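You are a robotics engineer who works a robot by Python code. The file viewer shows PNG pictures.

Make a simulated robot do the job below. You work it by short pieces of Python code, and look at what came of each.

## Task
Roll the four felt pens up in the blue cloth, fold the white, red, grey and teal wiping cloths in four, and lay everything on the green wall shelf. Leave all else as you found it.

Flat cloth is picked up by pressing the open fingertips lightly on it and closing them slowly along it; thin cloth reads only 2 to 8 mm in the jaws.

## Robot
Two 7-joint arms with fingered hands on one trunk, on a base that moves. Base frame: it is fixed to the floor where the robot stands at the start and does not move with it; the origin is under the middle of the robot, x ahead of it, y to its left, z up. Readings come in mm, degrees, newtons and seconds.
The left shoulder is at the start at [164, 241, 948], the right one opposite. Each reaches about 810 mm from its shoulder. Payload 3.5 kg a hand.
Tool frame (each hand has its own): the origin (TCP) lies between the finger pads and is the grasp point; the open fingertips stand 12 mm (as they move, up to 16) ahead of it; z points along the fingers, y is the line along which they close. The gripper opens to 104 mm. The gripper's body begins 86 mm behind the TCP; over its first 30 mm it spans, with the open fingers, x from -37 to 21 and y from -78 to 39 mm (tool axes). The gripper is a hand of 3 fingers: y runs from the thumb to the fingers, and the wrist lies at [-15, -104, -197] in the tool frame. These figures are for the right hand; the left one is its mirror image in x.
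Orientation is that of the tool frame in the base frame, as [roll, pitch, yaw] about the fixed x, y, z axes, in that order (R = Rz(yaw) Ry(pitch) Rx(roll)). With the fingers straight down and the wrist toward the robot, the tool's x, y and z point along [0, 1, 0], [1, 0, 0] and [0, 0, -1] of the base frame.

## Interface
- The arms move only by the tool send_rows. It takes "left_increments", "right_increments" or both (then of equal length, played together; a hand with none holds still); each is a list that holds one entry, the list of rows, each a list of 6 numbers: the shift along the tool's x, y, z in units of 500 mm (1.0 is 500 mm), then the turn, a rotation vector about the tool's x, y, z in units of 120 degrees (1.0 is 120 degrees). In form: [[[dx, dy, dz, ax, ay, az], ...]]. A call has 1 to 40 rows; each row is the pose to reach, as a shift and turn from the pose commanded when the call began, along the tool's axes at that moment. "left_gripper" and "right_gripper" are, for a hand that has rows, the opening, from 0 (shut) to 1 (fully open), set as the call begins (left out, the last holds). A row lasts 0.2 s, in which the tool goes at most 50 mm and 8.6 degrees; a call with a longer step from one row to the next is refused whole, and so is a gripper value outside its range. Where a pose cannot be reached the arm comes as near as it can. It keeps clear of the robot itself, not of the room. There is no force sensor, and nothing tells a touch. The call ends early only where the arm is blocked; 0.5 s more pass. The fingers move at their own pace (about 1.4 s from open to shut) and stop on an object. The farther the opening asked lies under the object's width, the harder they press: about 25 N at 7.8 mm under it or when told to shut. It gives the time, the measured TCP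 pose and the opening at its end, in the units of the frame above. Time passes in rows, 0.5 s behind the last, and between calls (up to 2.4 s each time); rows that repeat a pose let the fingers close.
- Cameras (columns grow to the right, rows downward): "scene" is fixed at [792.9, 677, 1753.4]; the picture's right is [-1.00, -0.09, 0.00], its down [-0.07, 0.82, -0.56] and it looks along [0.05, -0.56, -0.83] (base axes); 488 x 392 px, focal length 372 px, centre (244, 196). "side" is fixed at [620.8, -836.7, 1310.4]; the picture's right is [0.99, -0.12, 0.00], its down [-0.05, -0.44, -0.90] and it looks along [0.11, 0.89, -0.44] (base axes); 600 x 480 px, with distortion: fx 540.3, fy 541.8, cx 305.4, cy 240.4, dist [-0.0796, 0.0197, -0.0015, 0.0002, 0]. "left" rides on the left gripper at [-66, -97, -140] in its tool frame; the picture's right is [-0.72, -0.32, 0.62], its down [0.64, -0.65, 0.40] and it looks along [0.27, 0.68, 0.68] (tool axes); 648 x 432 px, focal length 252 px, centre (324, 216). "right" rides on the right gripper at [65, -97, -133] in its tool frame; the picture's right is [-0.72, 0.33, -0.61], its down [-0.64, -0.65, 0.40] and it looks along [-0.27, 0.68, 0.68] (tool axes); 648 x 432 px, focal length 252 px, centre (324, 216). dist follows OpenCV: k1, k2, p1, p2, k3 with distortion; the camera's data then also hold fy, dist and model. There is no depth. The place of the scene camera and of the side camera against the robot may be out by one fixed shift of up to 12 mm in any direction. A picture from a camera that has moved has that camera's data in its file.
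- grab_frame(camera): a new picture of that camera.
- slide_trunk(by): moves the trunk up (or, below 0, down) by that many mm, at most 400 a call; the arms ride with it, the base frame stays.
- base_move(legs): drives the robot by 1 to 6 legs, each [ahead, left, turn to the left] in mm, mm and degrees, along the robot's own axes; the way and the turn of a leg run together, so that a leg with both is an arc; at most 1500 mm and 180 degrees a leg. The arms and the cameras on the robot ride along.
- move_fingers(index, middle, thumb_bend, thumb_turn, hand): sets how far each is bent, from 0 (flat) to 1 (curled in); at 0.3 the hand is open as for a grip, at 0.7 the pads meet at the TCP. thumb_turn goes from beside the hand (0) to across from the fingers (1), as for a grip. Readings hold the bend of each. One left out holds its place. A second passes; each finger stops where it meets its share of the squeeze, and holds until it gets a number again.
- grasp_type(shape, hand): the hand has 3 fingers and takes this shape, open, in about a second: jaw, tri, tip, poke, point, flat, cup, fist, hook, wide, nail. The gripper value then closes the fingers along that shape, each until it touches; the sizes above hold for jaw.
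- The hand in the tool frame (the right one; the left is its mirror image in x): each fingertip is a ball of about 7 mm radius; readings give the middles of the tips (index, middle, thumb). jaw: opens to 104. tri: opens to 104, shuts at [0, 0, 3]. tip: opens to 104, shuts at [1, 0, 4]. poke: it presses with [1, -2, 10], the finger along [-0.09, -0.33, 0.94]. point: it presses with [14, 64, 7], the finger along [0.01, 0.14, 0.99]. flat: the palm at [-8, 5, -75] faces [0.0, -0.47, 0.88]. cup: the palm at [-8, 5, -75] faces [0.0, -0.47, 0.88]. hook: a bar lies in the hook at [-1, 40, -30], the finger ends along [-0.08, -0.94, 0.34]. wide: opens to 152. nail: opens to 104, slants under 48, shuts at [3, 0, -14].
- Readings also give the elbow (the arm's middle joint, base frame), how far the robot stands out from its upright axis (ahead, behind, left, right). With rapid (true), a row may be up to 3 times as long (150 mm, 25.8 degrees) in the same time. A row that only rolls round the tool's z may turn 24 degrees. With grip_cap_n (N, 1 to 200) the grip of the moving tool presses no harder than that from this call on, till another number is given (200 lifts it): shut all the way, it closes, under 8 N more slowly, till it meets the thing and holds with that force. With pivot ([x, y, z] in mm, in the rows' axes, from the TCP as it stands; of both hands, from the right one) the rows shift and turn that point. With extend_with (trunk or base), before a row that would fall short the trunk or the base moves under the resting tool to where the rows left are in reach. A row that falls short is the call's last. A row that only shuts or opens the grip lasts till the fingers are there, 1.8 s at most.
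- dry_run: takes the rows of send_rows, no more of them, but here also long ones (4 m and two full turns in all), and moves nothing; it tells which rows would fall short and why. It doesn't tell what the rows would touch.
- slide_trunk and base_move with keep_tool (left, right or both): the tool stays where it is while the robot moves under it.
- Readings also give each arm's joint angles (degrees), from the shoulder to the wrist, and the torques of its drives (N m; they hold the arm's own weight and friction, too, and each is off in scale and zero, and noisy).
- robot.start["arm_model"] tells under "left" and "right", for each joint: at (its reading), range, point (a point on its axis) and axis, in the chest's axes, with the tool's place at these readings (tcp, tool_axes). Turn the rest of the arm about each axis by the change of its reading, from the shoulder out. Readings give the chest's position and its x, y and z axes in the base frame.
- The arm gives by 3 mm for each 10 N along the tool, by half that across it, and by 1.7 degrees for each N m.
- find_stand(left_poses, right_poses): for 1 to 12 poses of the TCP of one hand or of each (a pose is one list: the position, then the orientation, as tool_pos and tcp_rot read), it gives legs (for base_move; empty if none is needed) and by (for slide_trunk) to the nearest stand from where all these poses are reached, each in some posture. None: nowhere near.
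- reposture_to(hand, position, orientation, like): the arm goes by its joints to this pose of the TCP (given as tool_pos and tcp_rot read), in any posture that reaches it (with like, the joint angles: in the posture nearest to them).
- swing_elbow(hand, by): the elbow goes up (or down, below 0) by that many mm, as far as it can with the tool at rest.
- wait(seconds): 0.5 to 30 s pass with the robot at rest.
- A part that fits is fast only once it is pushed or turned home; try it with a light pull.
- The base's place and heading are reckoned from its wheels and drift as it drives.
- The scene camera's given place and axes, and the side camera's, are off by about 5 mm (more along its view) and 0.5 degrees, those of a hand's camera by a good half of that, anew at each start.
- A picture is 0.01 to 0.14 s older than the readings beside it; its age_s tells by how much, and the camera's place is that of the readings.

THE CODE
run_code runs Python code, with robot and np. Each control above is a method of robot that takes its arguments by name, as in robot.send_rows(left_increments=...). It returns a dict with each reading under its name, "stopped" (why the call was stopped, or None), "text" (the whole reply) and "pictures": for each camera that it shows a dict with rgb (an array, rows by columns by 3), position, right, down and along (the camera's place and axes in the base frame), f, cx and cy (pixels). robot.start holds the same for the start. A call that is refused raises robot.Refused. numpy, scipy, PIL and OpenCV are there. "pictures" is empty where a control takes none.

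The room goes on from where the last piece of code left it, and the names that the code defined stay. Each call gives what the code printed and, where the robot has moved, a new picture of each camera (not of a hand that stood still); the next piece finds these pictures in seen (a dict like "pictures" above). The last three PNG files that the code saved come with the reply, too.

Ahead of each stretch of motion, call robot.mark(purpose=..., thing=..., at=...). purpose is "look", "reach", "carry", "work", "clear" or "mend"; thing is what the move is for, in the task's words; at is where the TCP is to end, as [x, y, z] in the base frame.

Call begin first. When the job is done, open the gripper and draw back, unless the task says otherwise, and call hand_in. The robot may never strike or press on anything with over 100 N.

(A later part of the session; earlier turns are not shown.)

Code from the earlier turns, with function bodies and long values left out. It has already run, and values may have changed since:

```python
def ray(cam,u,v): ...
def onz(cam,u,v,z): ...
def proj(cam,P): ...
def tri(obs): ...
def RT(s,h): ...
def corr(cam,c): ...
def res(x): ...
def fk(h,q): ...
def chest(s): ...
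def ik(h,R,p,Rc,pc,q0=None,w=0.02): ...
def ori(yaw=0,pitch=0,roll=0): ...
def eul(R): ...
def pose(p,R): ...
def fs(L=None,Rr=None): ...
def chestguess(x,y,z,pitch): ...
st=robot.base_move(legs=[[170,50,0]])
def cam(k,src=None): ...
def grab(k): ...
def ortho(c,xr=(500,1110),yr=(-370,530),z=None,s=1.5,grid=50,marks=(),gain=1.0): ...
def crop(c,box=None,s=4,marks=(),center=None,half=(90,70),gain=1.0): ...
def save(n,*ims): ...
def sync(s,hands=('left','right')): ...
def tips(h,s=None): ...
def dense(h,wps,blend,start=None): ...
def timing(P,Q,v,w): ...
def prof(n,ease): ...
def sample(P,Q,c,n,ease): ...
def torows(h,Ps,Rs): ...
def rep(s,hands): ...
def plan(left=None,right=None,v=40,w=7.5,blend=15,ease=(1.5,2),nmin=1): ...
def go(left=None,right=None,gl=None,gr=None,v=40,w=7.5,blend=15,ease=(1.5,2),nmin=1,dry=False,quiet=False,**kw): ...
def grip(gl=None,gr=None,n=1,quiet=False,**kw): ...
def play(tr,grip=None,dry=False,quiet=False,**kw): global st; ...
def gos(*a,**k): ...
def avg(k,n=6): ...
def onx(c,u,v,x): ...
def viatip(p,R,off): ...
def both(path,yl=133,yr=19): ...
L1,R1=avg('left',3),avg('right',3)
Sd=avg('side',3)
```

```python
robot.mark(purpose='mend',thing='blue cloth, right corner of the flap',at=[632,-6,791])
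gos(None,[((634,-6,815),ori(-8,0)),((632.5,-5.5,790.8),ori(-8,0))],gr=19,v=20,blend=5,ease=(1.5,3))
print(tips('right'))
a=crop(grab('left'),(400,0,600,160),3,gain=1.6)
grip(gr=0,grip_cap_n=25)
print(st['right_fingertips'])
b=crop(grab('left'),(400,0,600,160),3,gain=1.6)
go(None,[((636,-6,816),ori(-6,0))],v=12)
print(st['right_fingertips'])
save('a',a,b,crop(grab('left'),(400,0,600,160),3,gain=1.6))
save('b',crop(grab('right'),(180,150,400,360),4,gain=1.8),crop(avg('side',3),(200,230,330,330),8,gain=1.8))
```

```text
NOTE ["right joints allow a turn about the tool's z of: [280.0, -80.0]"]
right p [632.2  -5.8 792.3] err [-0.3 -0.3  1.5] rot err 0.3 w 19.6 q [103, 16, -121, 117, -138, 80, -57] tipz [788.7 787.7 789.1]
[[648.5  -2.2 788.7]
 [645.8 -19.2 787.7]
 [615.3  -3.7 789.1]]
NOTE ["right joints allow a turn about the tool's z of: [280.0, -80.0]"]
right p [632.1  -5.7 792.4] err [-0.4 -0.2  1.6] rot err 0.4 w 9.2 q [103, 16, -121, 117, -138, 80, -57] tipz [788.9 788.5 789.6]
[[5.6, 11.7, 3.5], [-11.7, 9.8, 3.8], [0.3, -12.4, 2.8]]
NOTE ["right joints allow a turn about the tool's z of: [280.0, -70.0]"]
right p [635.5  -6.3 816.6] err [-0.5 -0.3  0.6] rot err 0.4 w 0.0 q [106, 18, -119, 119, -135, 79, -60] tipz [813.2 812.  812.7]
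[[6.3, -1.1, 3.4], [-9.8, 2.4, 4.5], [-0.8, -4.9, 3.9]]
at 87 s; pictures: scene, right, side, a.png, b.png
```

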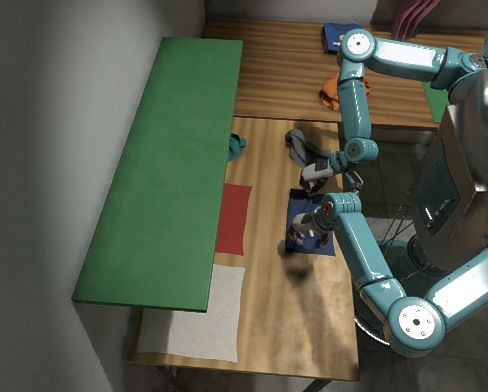

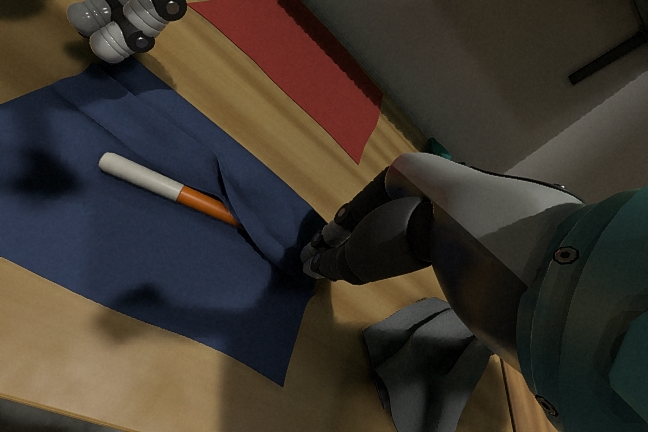

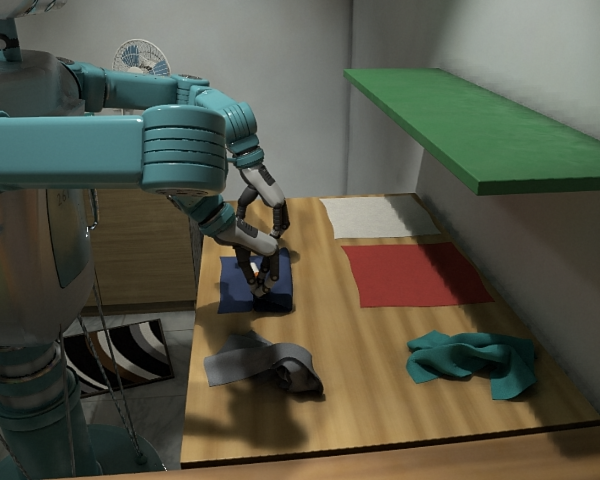

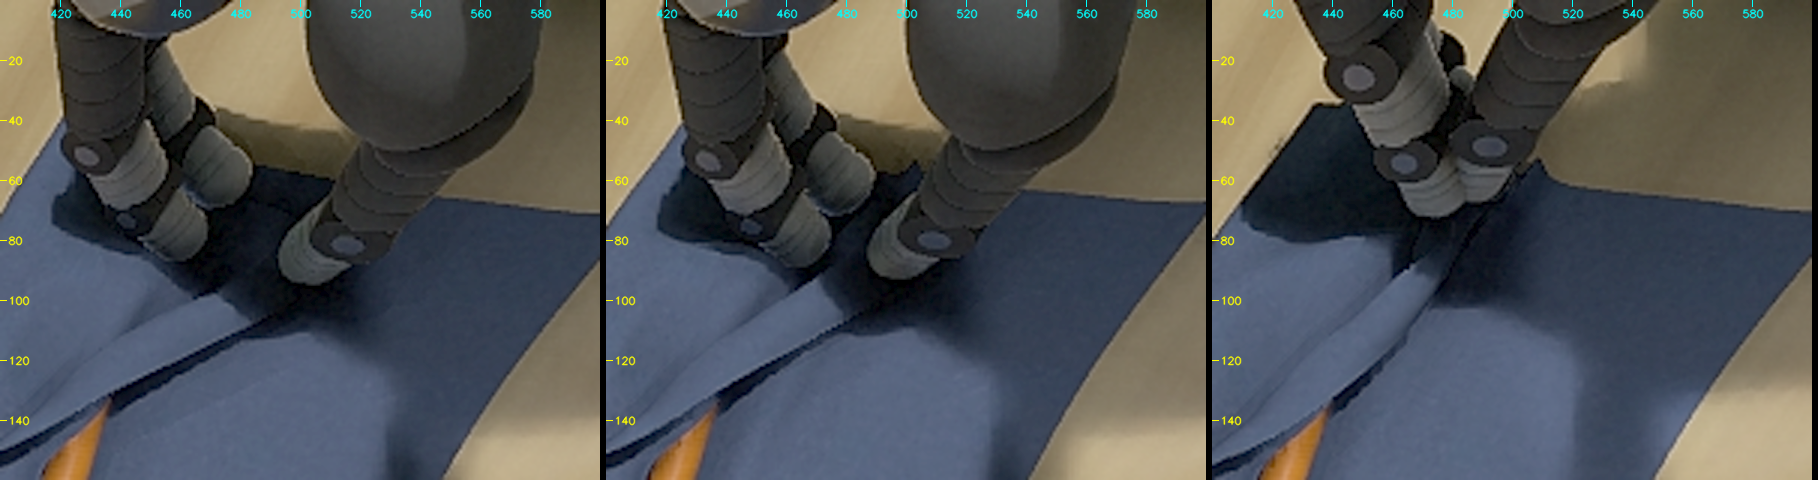

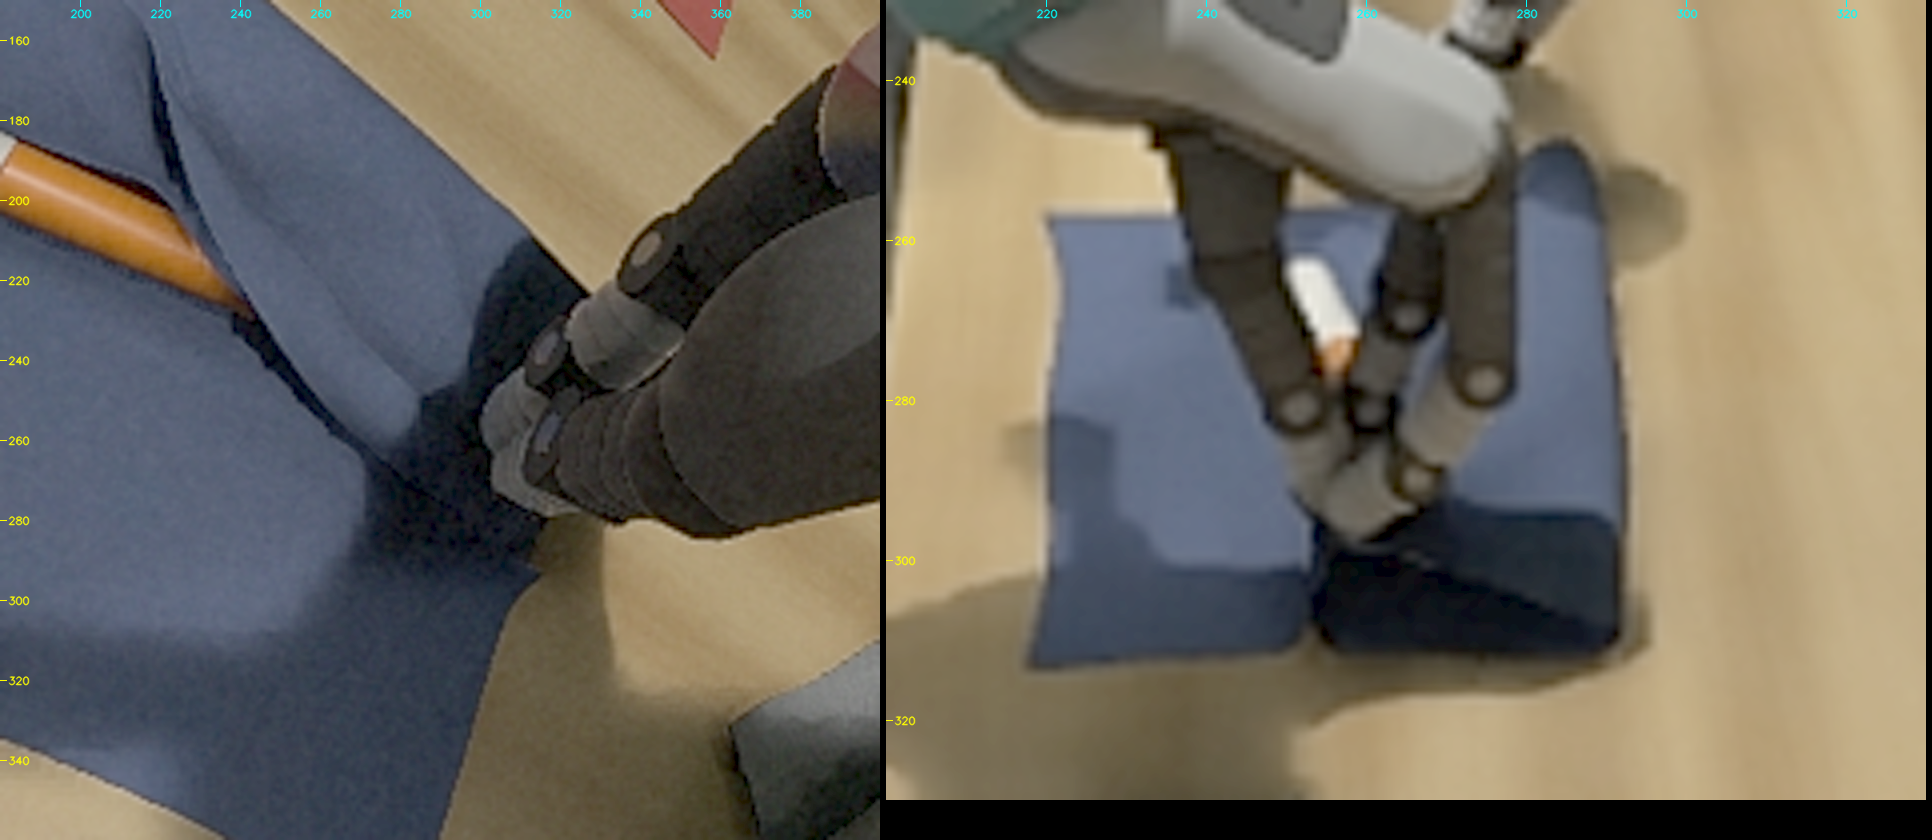

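```python
robot.mark(purpose='mend',thing='blue cloth, flap',at=[680,-14,876])
gos(None,[((652,-10,856),ori(-3,0)),((680,-14,876),ori(0,0))],v=18,blend=8)
L1,R1=avg('left',3),avg('right',3);Sd=avg('side',3)
save('a',crop(L1,(280,0,648,400),2.4,gain=1.5),crop(R1,(30,30,400,400),2.4,gain=1.5))
save('c',crop(Sd,(200,220,330,330),8,gain=1.6),crop(avg('scene',3),(275,170,345,265),9,gain=1.6))
```

```text
NOTE ["right joints allow a turn about the tool's z of: [290.0, -50.0]"]
right p [679.9 -15.1 876.3] err [-0.1 -1.1  0.3] rot err 0.3 w 0.0 q [114, 23, -116, 115, -127, 70, -75] tipz [872.9 871.2 872.4]
at 88 s; pictures: scene, right, side, a.png, c.png
```

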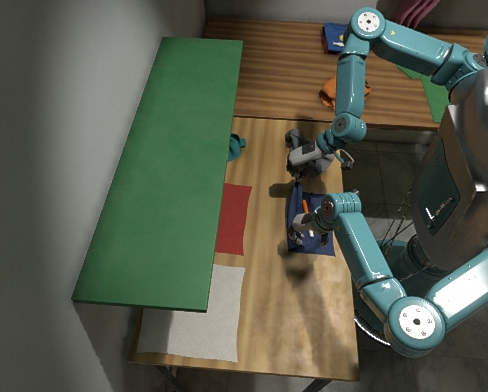

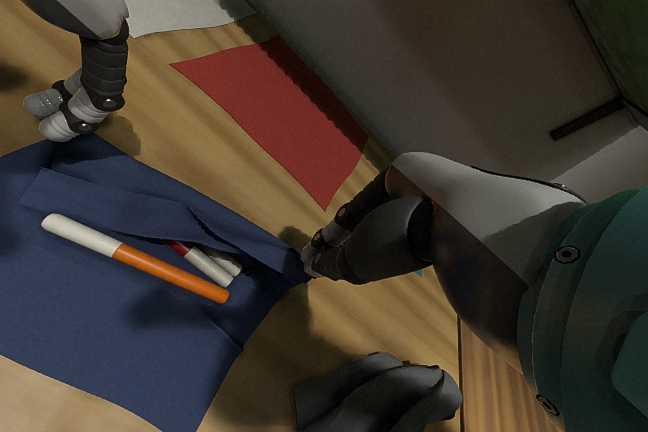

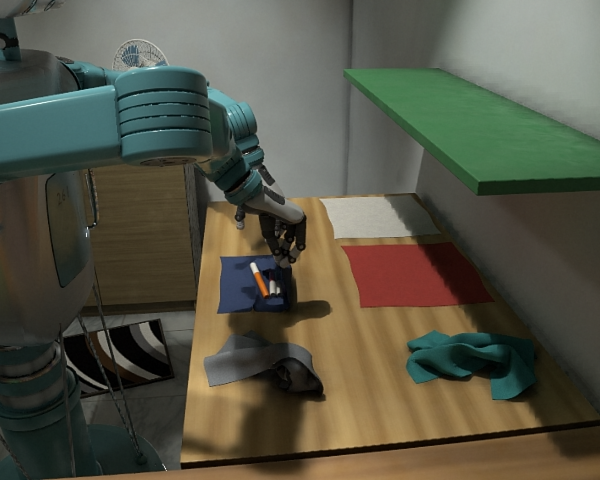

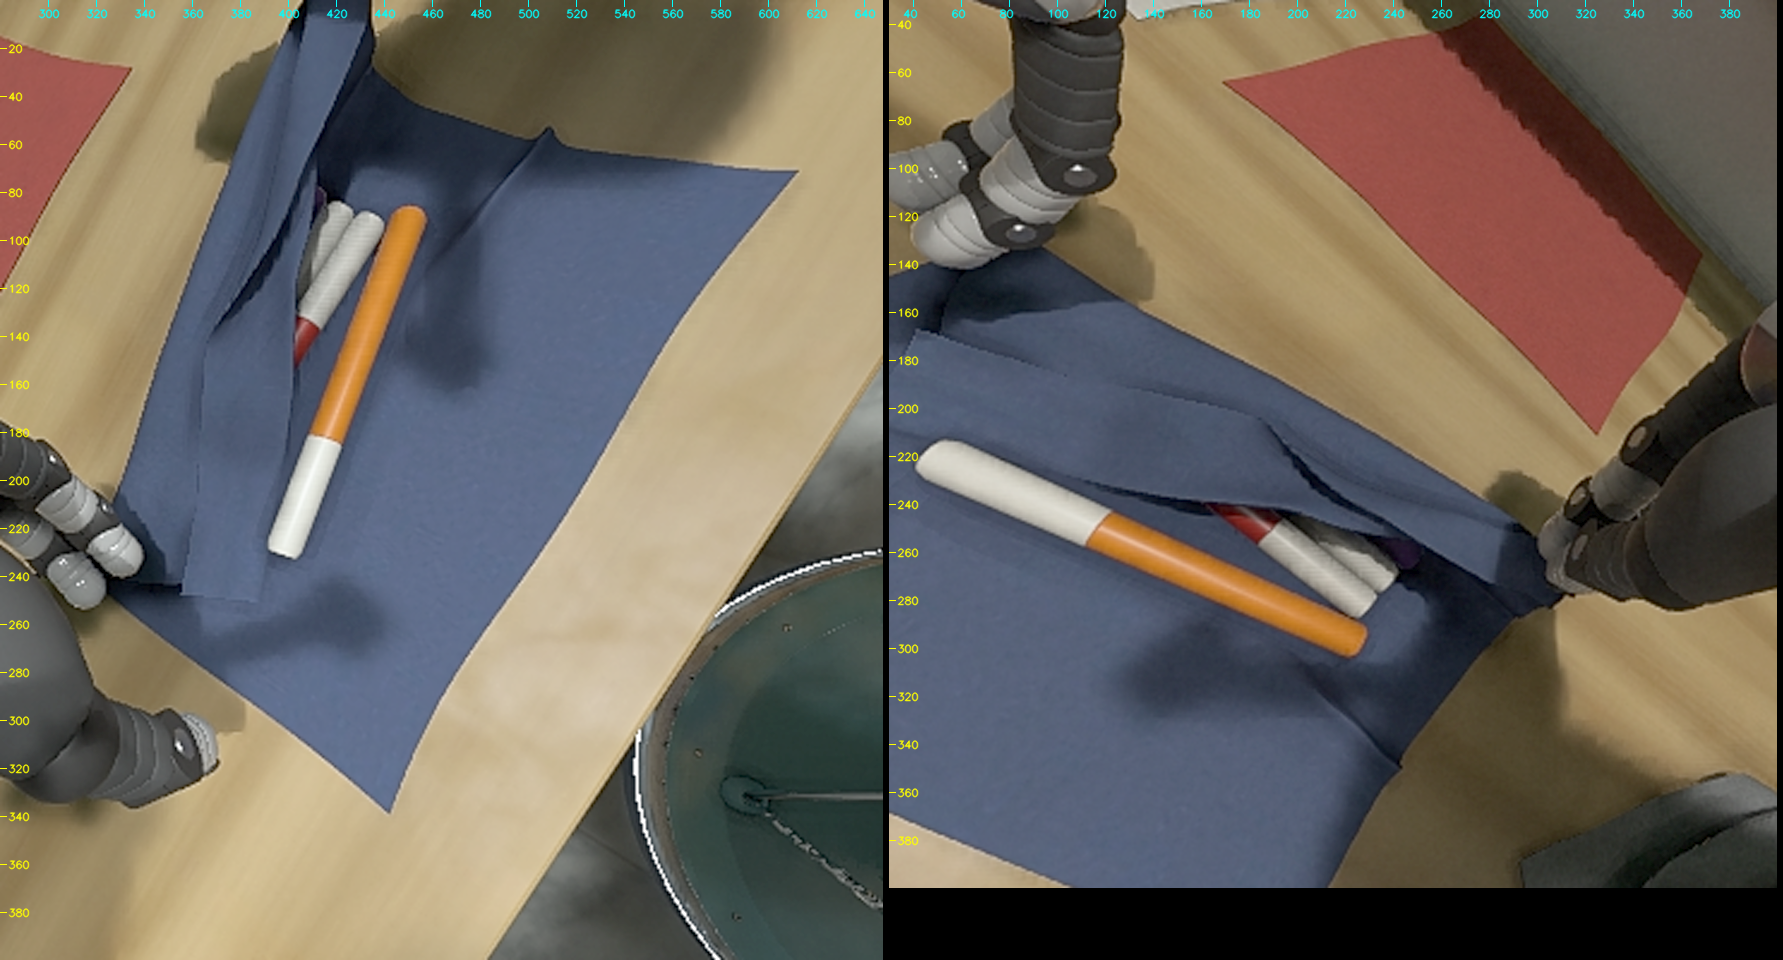

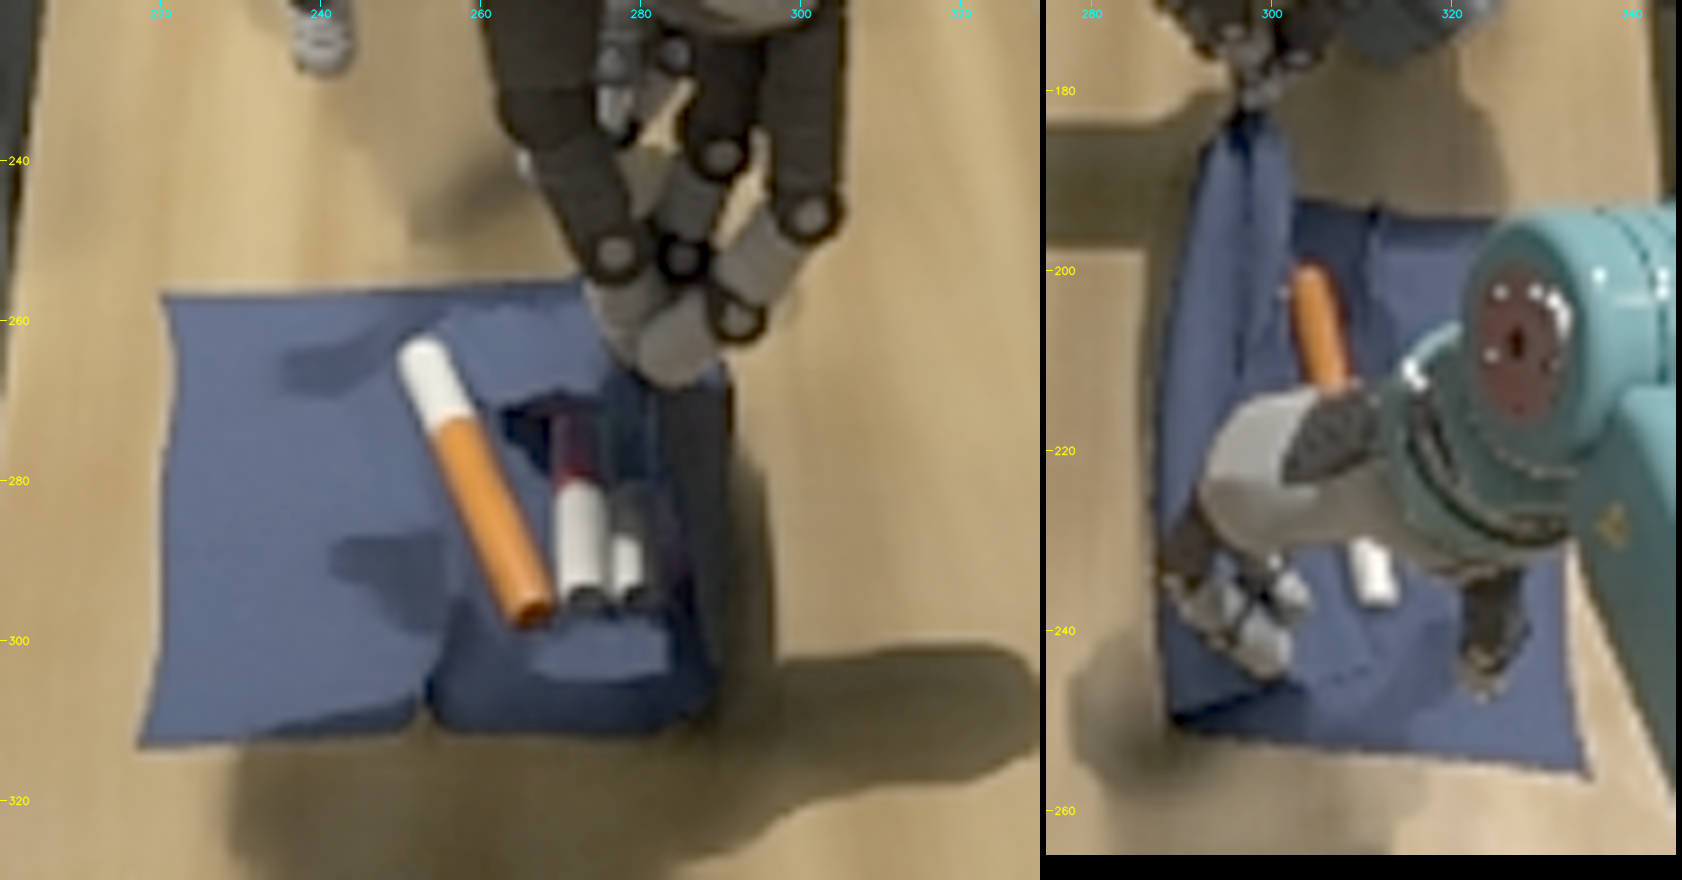

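```python
print(tri([(L1,356,248),(R1,41.5,167)]))
save('a',ortho(L1,(600,720),(40,200),z=789,s=6,grid=10,gain=1.9),ortho(R1,(600,720),(40,200),z=789,s=6,grid=10,gain=1.9))
save('b',crop(L1,(300,180,440,300),7,gain=1.9),crop(R1,(0,110,140,240),7,gain=1.9))
```

```text
(array([656.4, 167.3, 784.8]), [0.5, 0.5])
at 88 s; pictures: a.png, b.png
```

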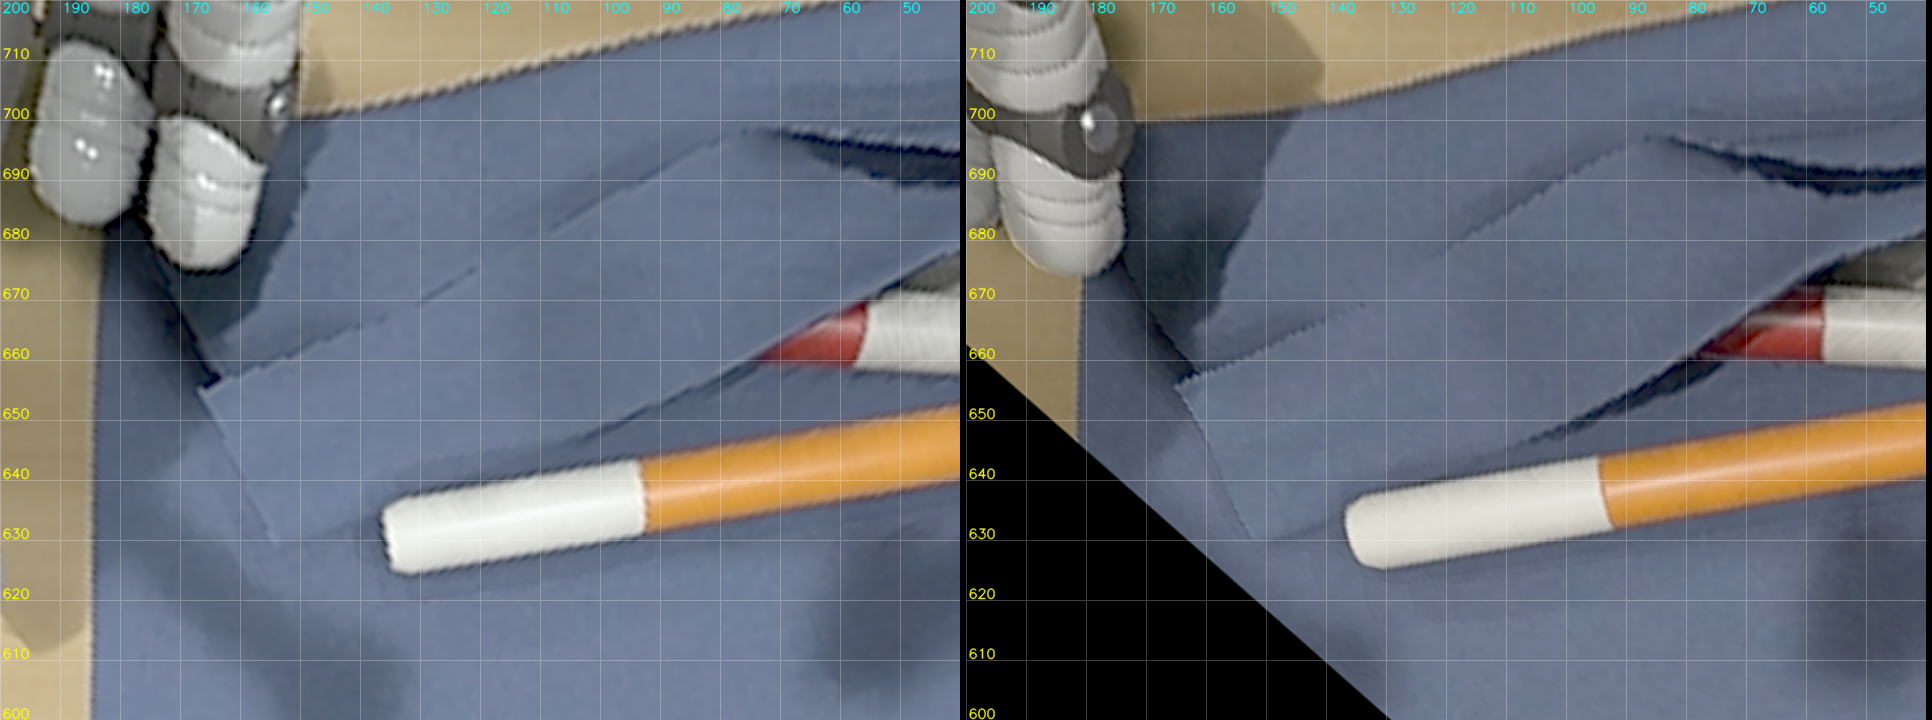

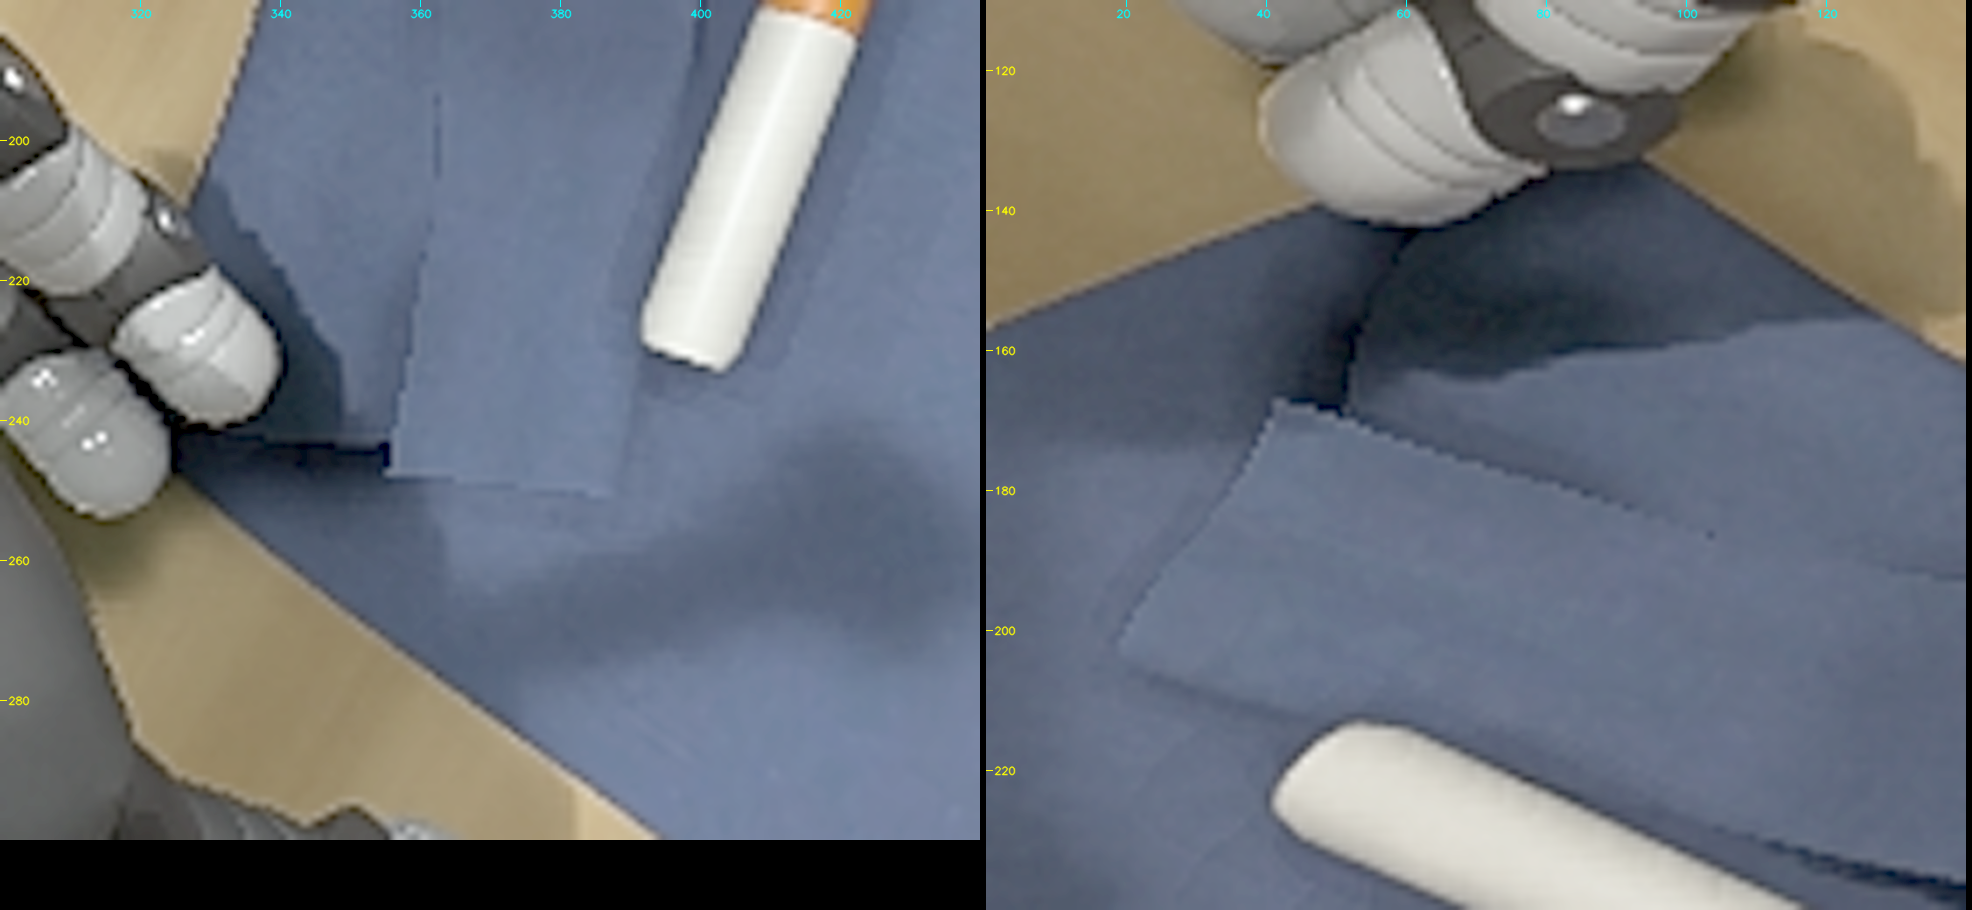

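```python
robot.mark(purpose='mend',thing='blue cloth, left corner of the flap',at=[650,157,792])
gos([((648,160,820),ori(10,-2)),((650,157,791.8),ori(12,0))],None,gl=19,v=20,blend=5,ease=(1.5,3))
print(tips('left'))
a=crop(grab('right'),(0,100,160,260),3.5,gain=1.7)
grip(gl=9,grip_cap_n=25)
print(st['left_fingertips'])
b=crop(grab('right'),(0,100,160,260),3.5,gain=1.7)
go([((651,158,794.5),),((654,160,816),ori(10,0))],None,gl=0,v=5,blend=1,ease=(4,2))
print(st['left_fingertips'])
save('a',a,b,crop(grab('right'),(0,100,160,260),3.5,gain=1.7))
save('b',crop(grab('left'),(250,150,470,360),4,gain=1.8),crop(avg('scene',3),(275,170,345,265),9,gain=1.6))
```

```text
NOTE ["left joints allow a turn about the tool's z of: [80.0, -30.0]"]
left p [650.6 156.8 793.5] err [ 0.6 -0.2  1.7] rot err 0.2 w 17.4 q [76, 32, -91, 118, 28, -93, 98] tipz [789.1 789.1 790.4]
[[667.2 153.4 789.1]
 [664.3 170.7 789.1]
 [633.9 154.2 790.4]]
NOTE ["left joints allow a turn about the tool's z of: [80.0, -30.0]"]
left p [650.2 157.  792.6] err [0.2 0.  0.8] rot err 0.2 w 10.4 q [76, 32, -91, 118, 28, -93, 98] tipz [790.9 791.2 793. ]
[[-5.0, 9.4, 1.7], [9.7, 7.5, 1.4], [0.0, -2.8, -0.4]]
NOTE ["left joints allow a turn about the tool's z of: [240.0, -30.0]"]
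left p [654.4 160.  816.8] err [0.4 0.  0.8] rot err 0.3 w 0.3 q [78, 34, -89, 120, 31, -93, 96] tipz [812.2 815.  815.7]
[[-7.4, 6.0, 4.6], [10.1, 3.6, 1.8], [0.0, -2.5, 1.1]]
at 94 s; pictures: scene, left, side, a.png, b.png
```

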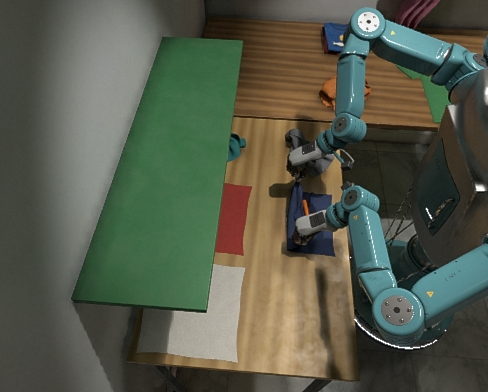

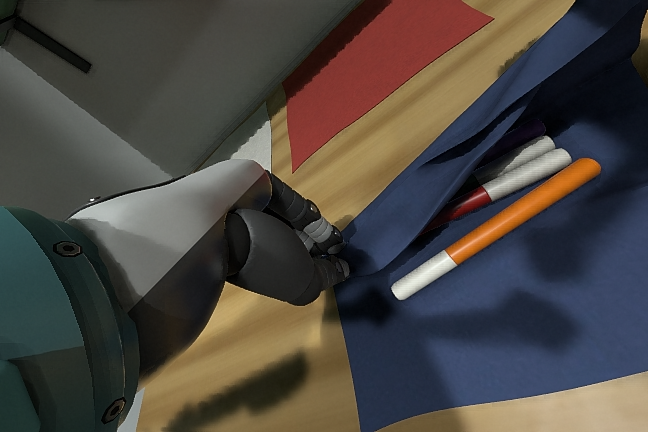

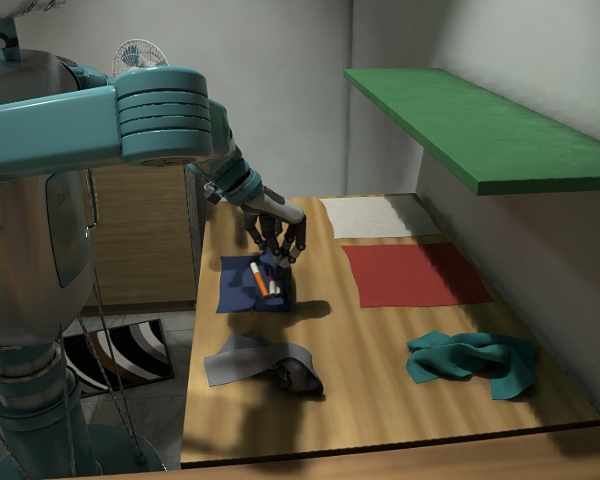

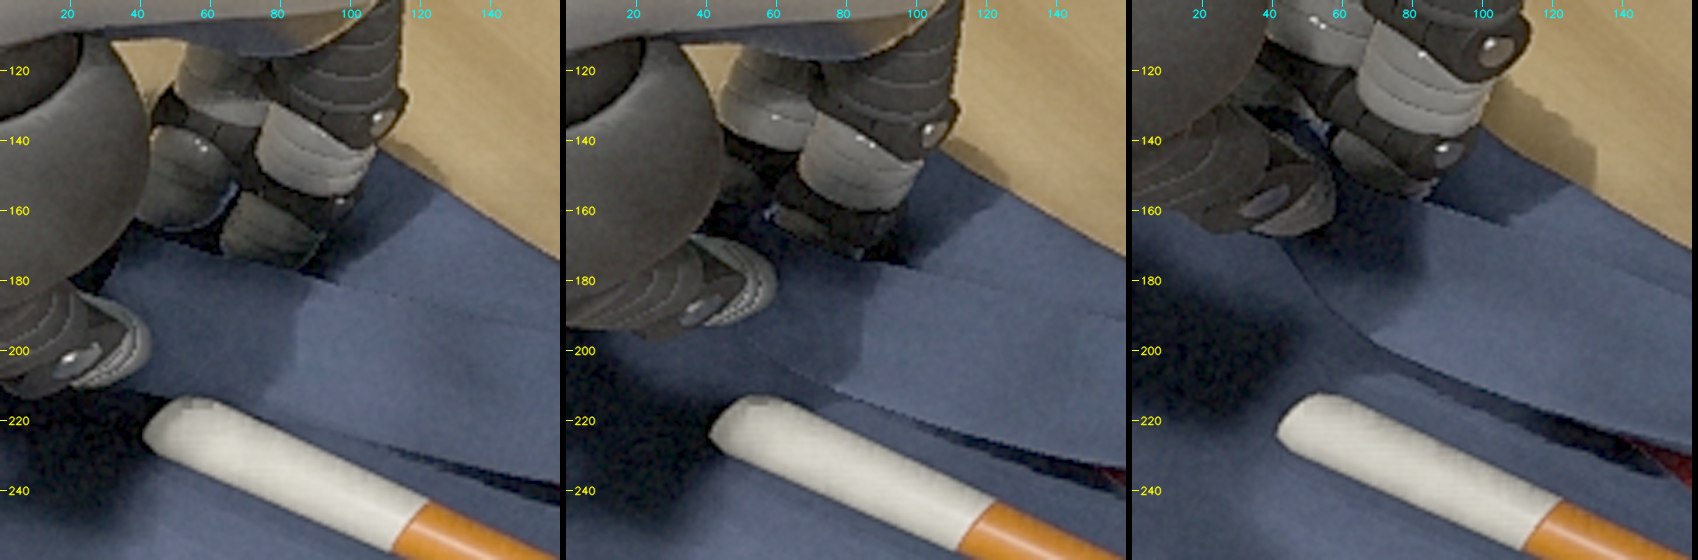

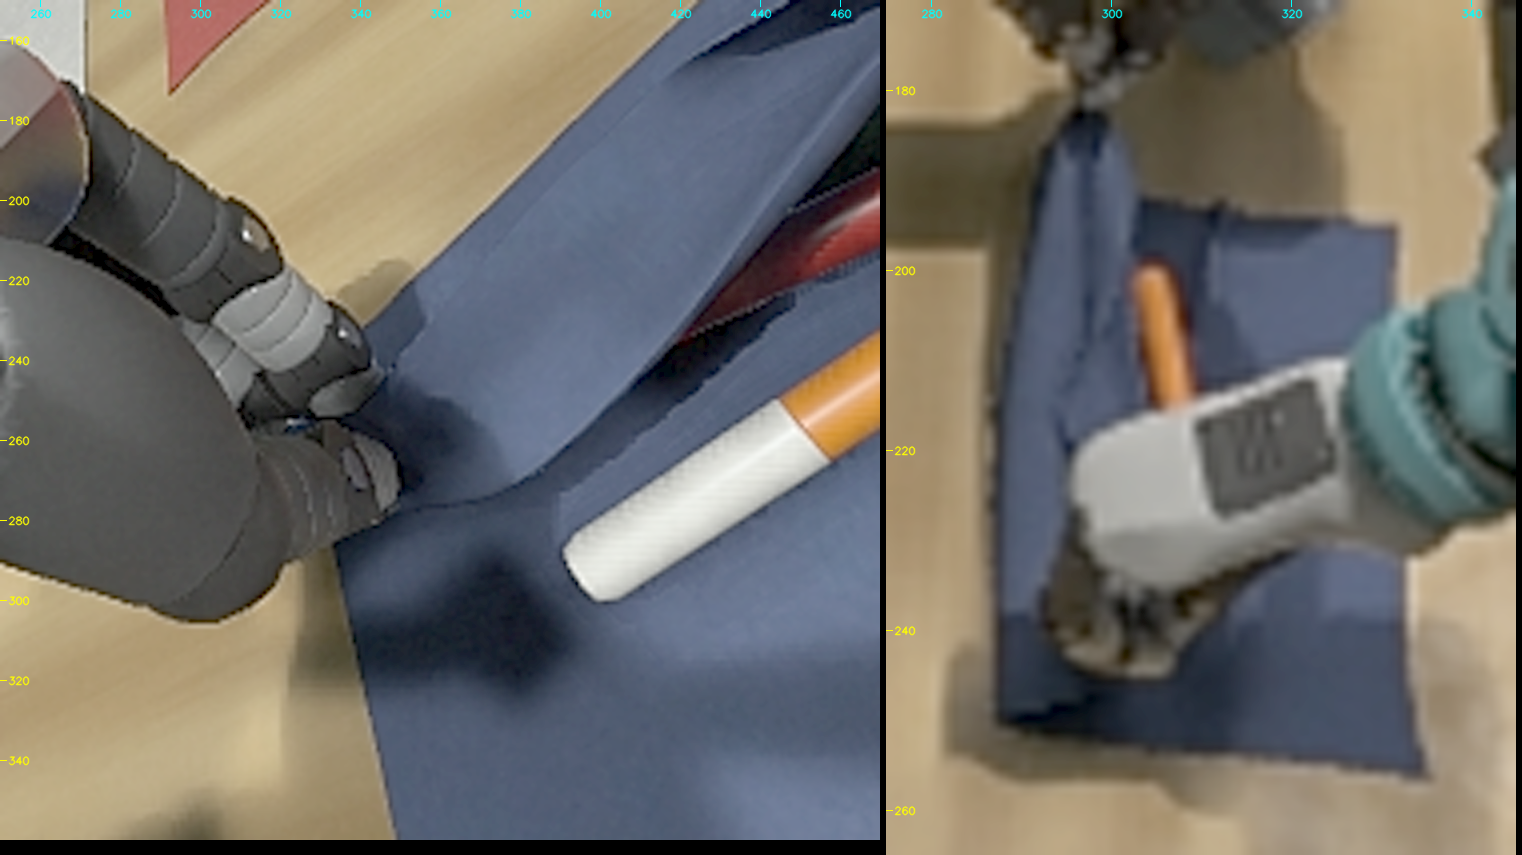

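```python
robot.mark(purpose='mend',thing='blue cloth, flap',at=[676,172,868])
gos([((662,166,845),ori(5,0)),((676,172,868),ori(0,0))],[((678,-14,872),ori(0,0))],v=16,blend=8)
L1,R1=avg('left',3),avg('right',3);Sd=avg('side',3)
save('a',crop(L1,(280,0,648,432),2.4,gain=1.5),crop(R1,(0,0,368,432),2.4,gain=1.5))
save('c',crop(Sd,(200,200,330,330),7,gain=1.6),crop(avg('scene',3),(275,170,345,265),9,gain=1.6))
```

```text
NOTE ["left joints allow a turn about the tool's z of: [230.0, -100.0]", "right joints allow a turn about the tool's z of: [290.0, -50.0]"]
left p [676.4 172.3 868.8] err [0.4 0.3 0.8] rot err 0.1 w 0.3 q [85, 39, -85, 121, 40, -86, 82] tipz [864.2 867.  867.7]
right p [677.9 -14.8 872.3] err [-0.1 -0.8  0.3] rot err 0.3 w 0.0 q [114, 23, -117, 116, -128, 70, -75] tipz [868.9 867.2 868.4]
at 97 s; pictures: scene, right, left, side, a.png, c.png
```

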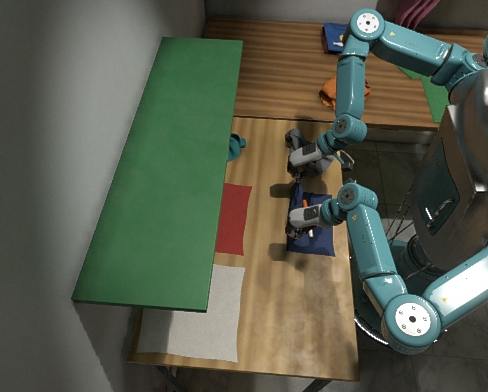

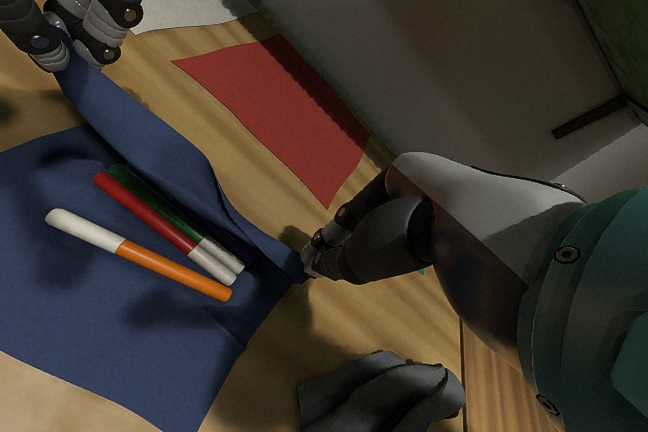

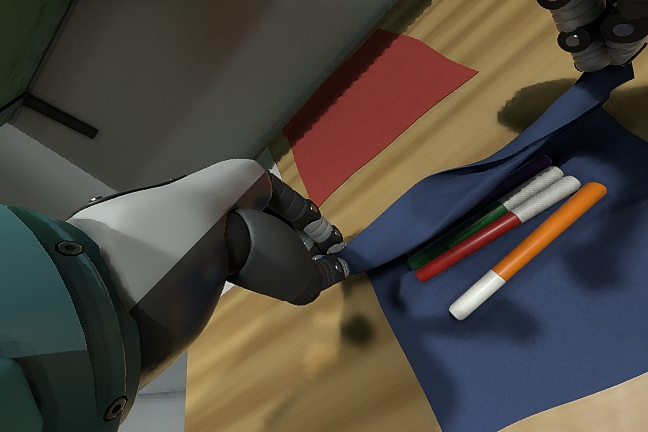

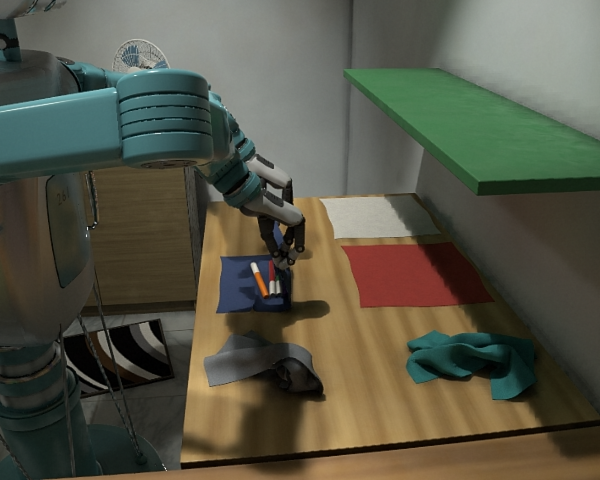

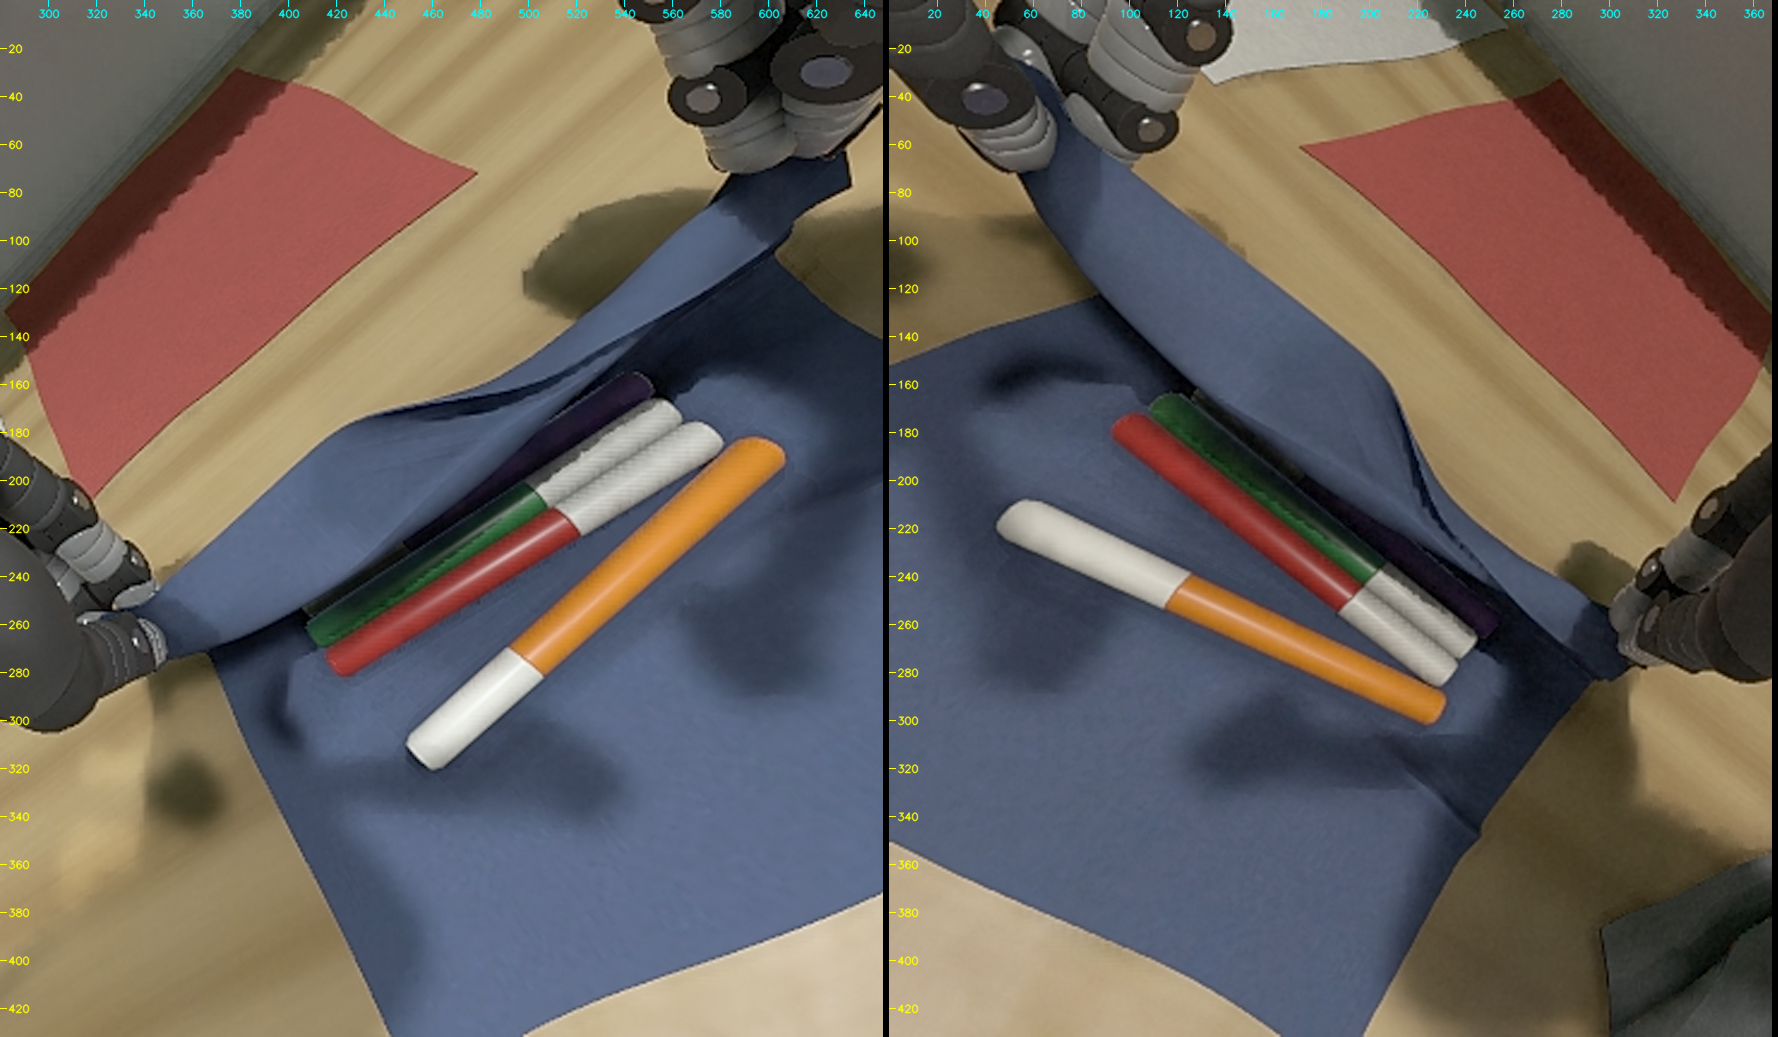

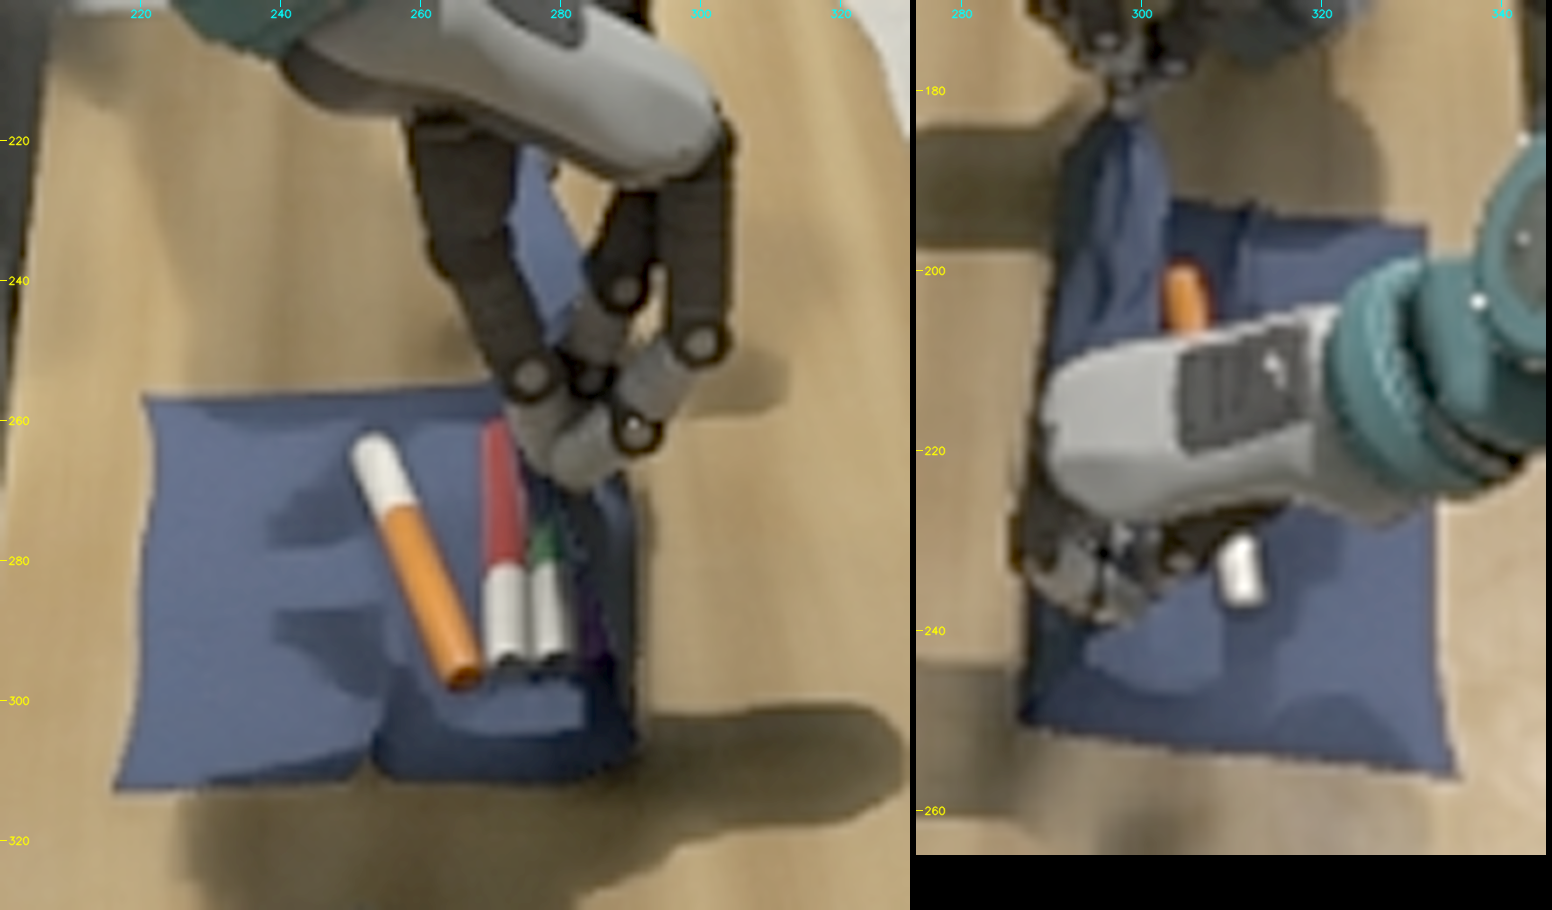

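```python
robot.mark(purpose='mend',thing='felt pens, gather them',at=[606,-14,866])
gos([((612,174,866),ori(-8,-8))],[((606,-15,866),ori(8,-8))],v=14)
L1,R1=avg('left',3),avg('right',3);Sd=avg('side',3)
save('a',crop(L1,(280,0,648,432),2.4,gain=1.5),crop(R1,(0,0,368,432),2.4,gain=1.5))
save('b',ortho(L1,(540,740),(-50,210),z=787.5,s=3.5,grid=20,gain=1.9),ortho(R1,(540,740),(-50,210),z=787.5,s=3.5,grid=20,gain=1.9))
save('c',crop(Sd,(200,200,330,330),7,gain=1.6))
```

```text
NOTE ["left joints allow a turn about the tool's z of: [230.0, -100.0]", "right joints allow a turn about the tool's z of: [300.0, -50.0]"]
left p [612.  173.6 866.1] err [ 0.  -0.4  0.1] rot err 0.2 w 0.3 q [85, 43, -85, 130, 49, -86, 78] tipz [860.7 863.8 865.4]
right p [605.2 -16.  866.7] err [-0.8 -1.   0.7] rot err 0.2 w 0.0 q [115, 26, -116, 126, -122, 70, -78] tipz [863.5 862.6 863.5]
at 99 s; pictures: scene, right, left, side, a.png, b.png, c.png
```

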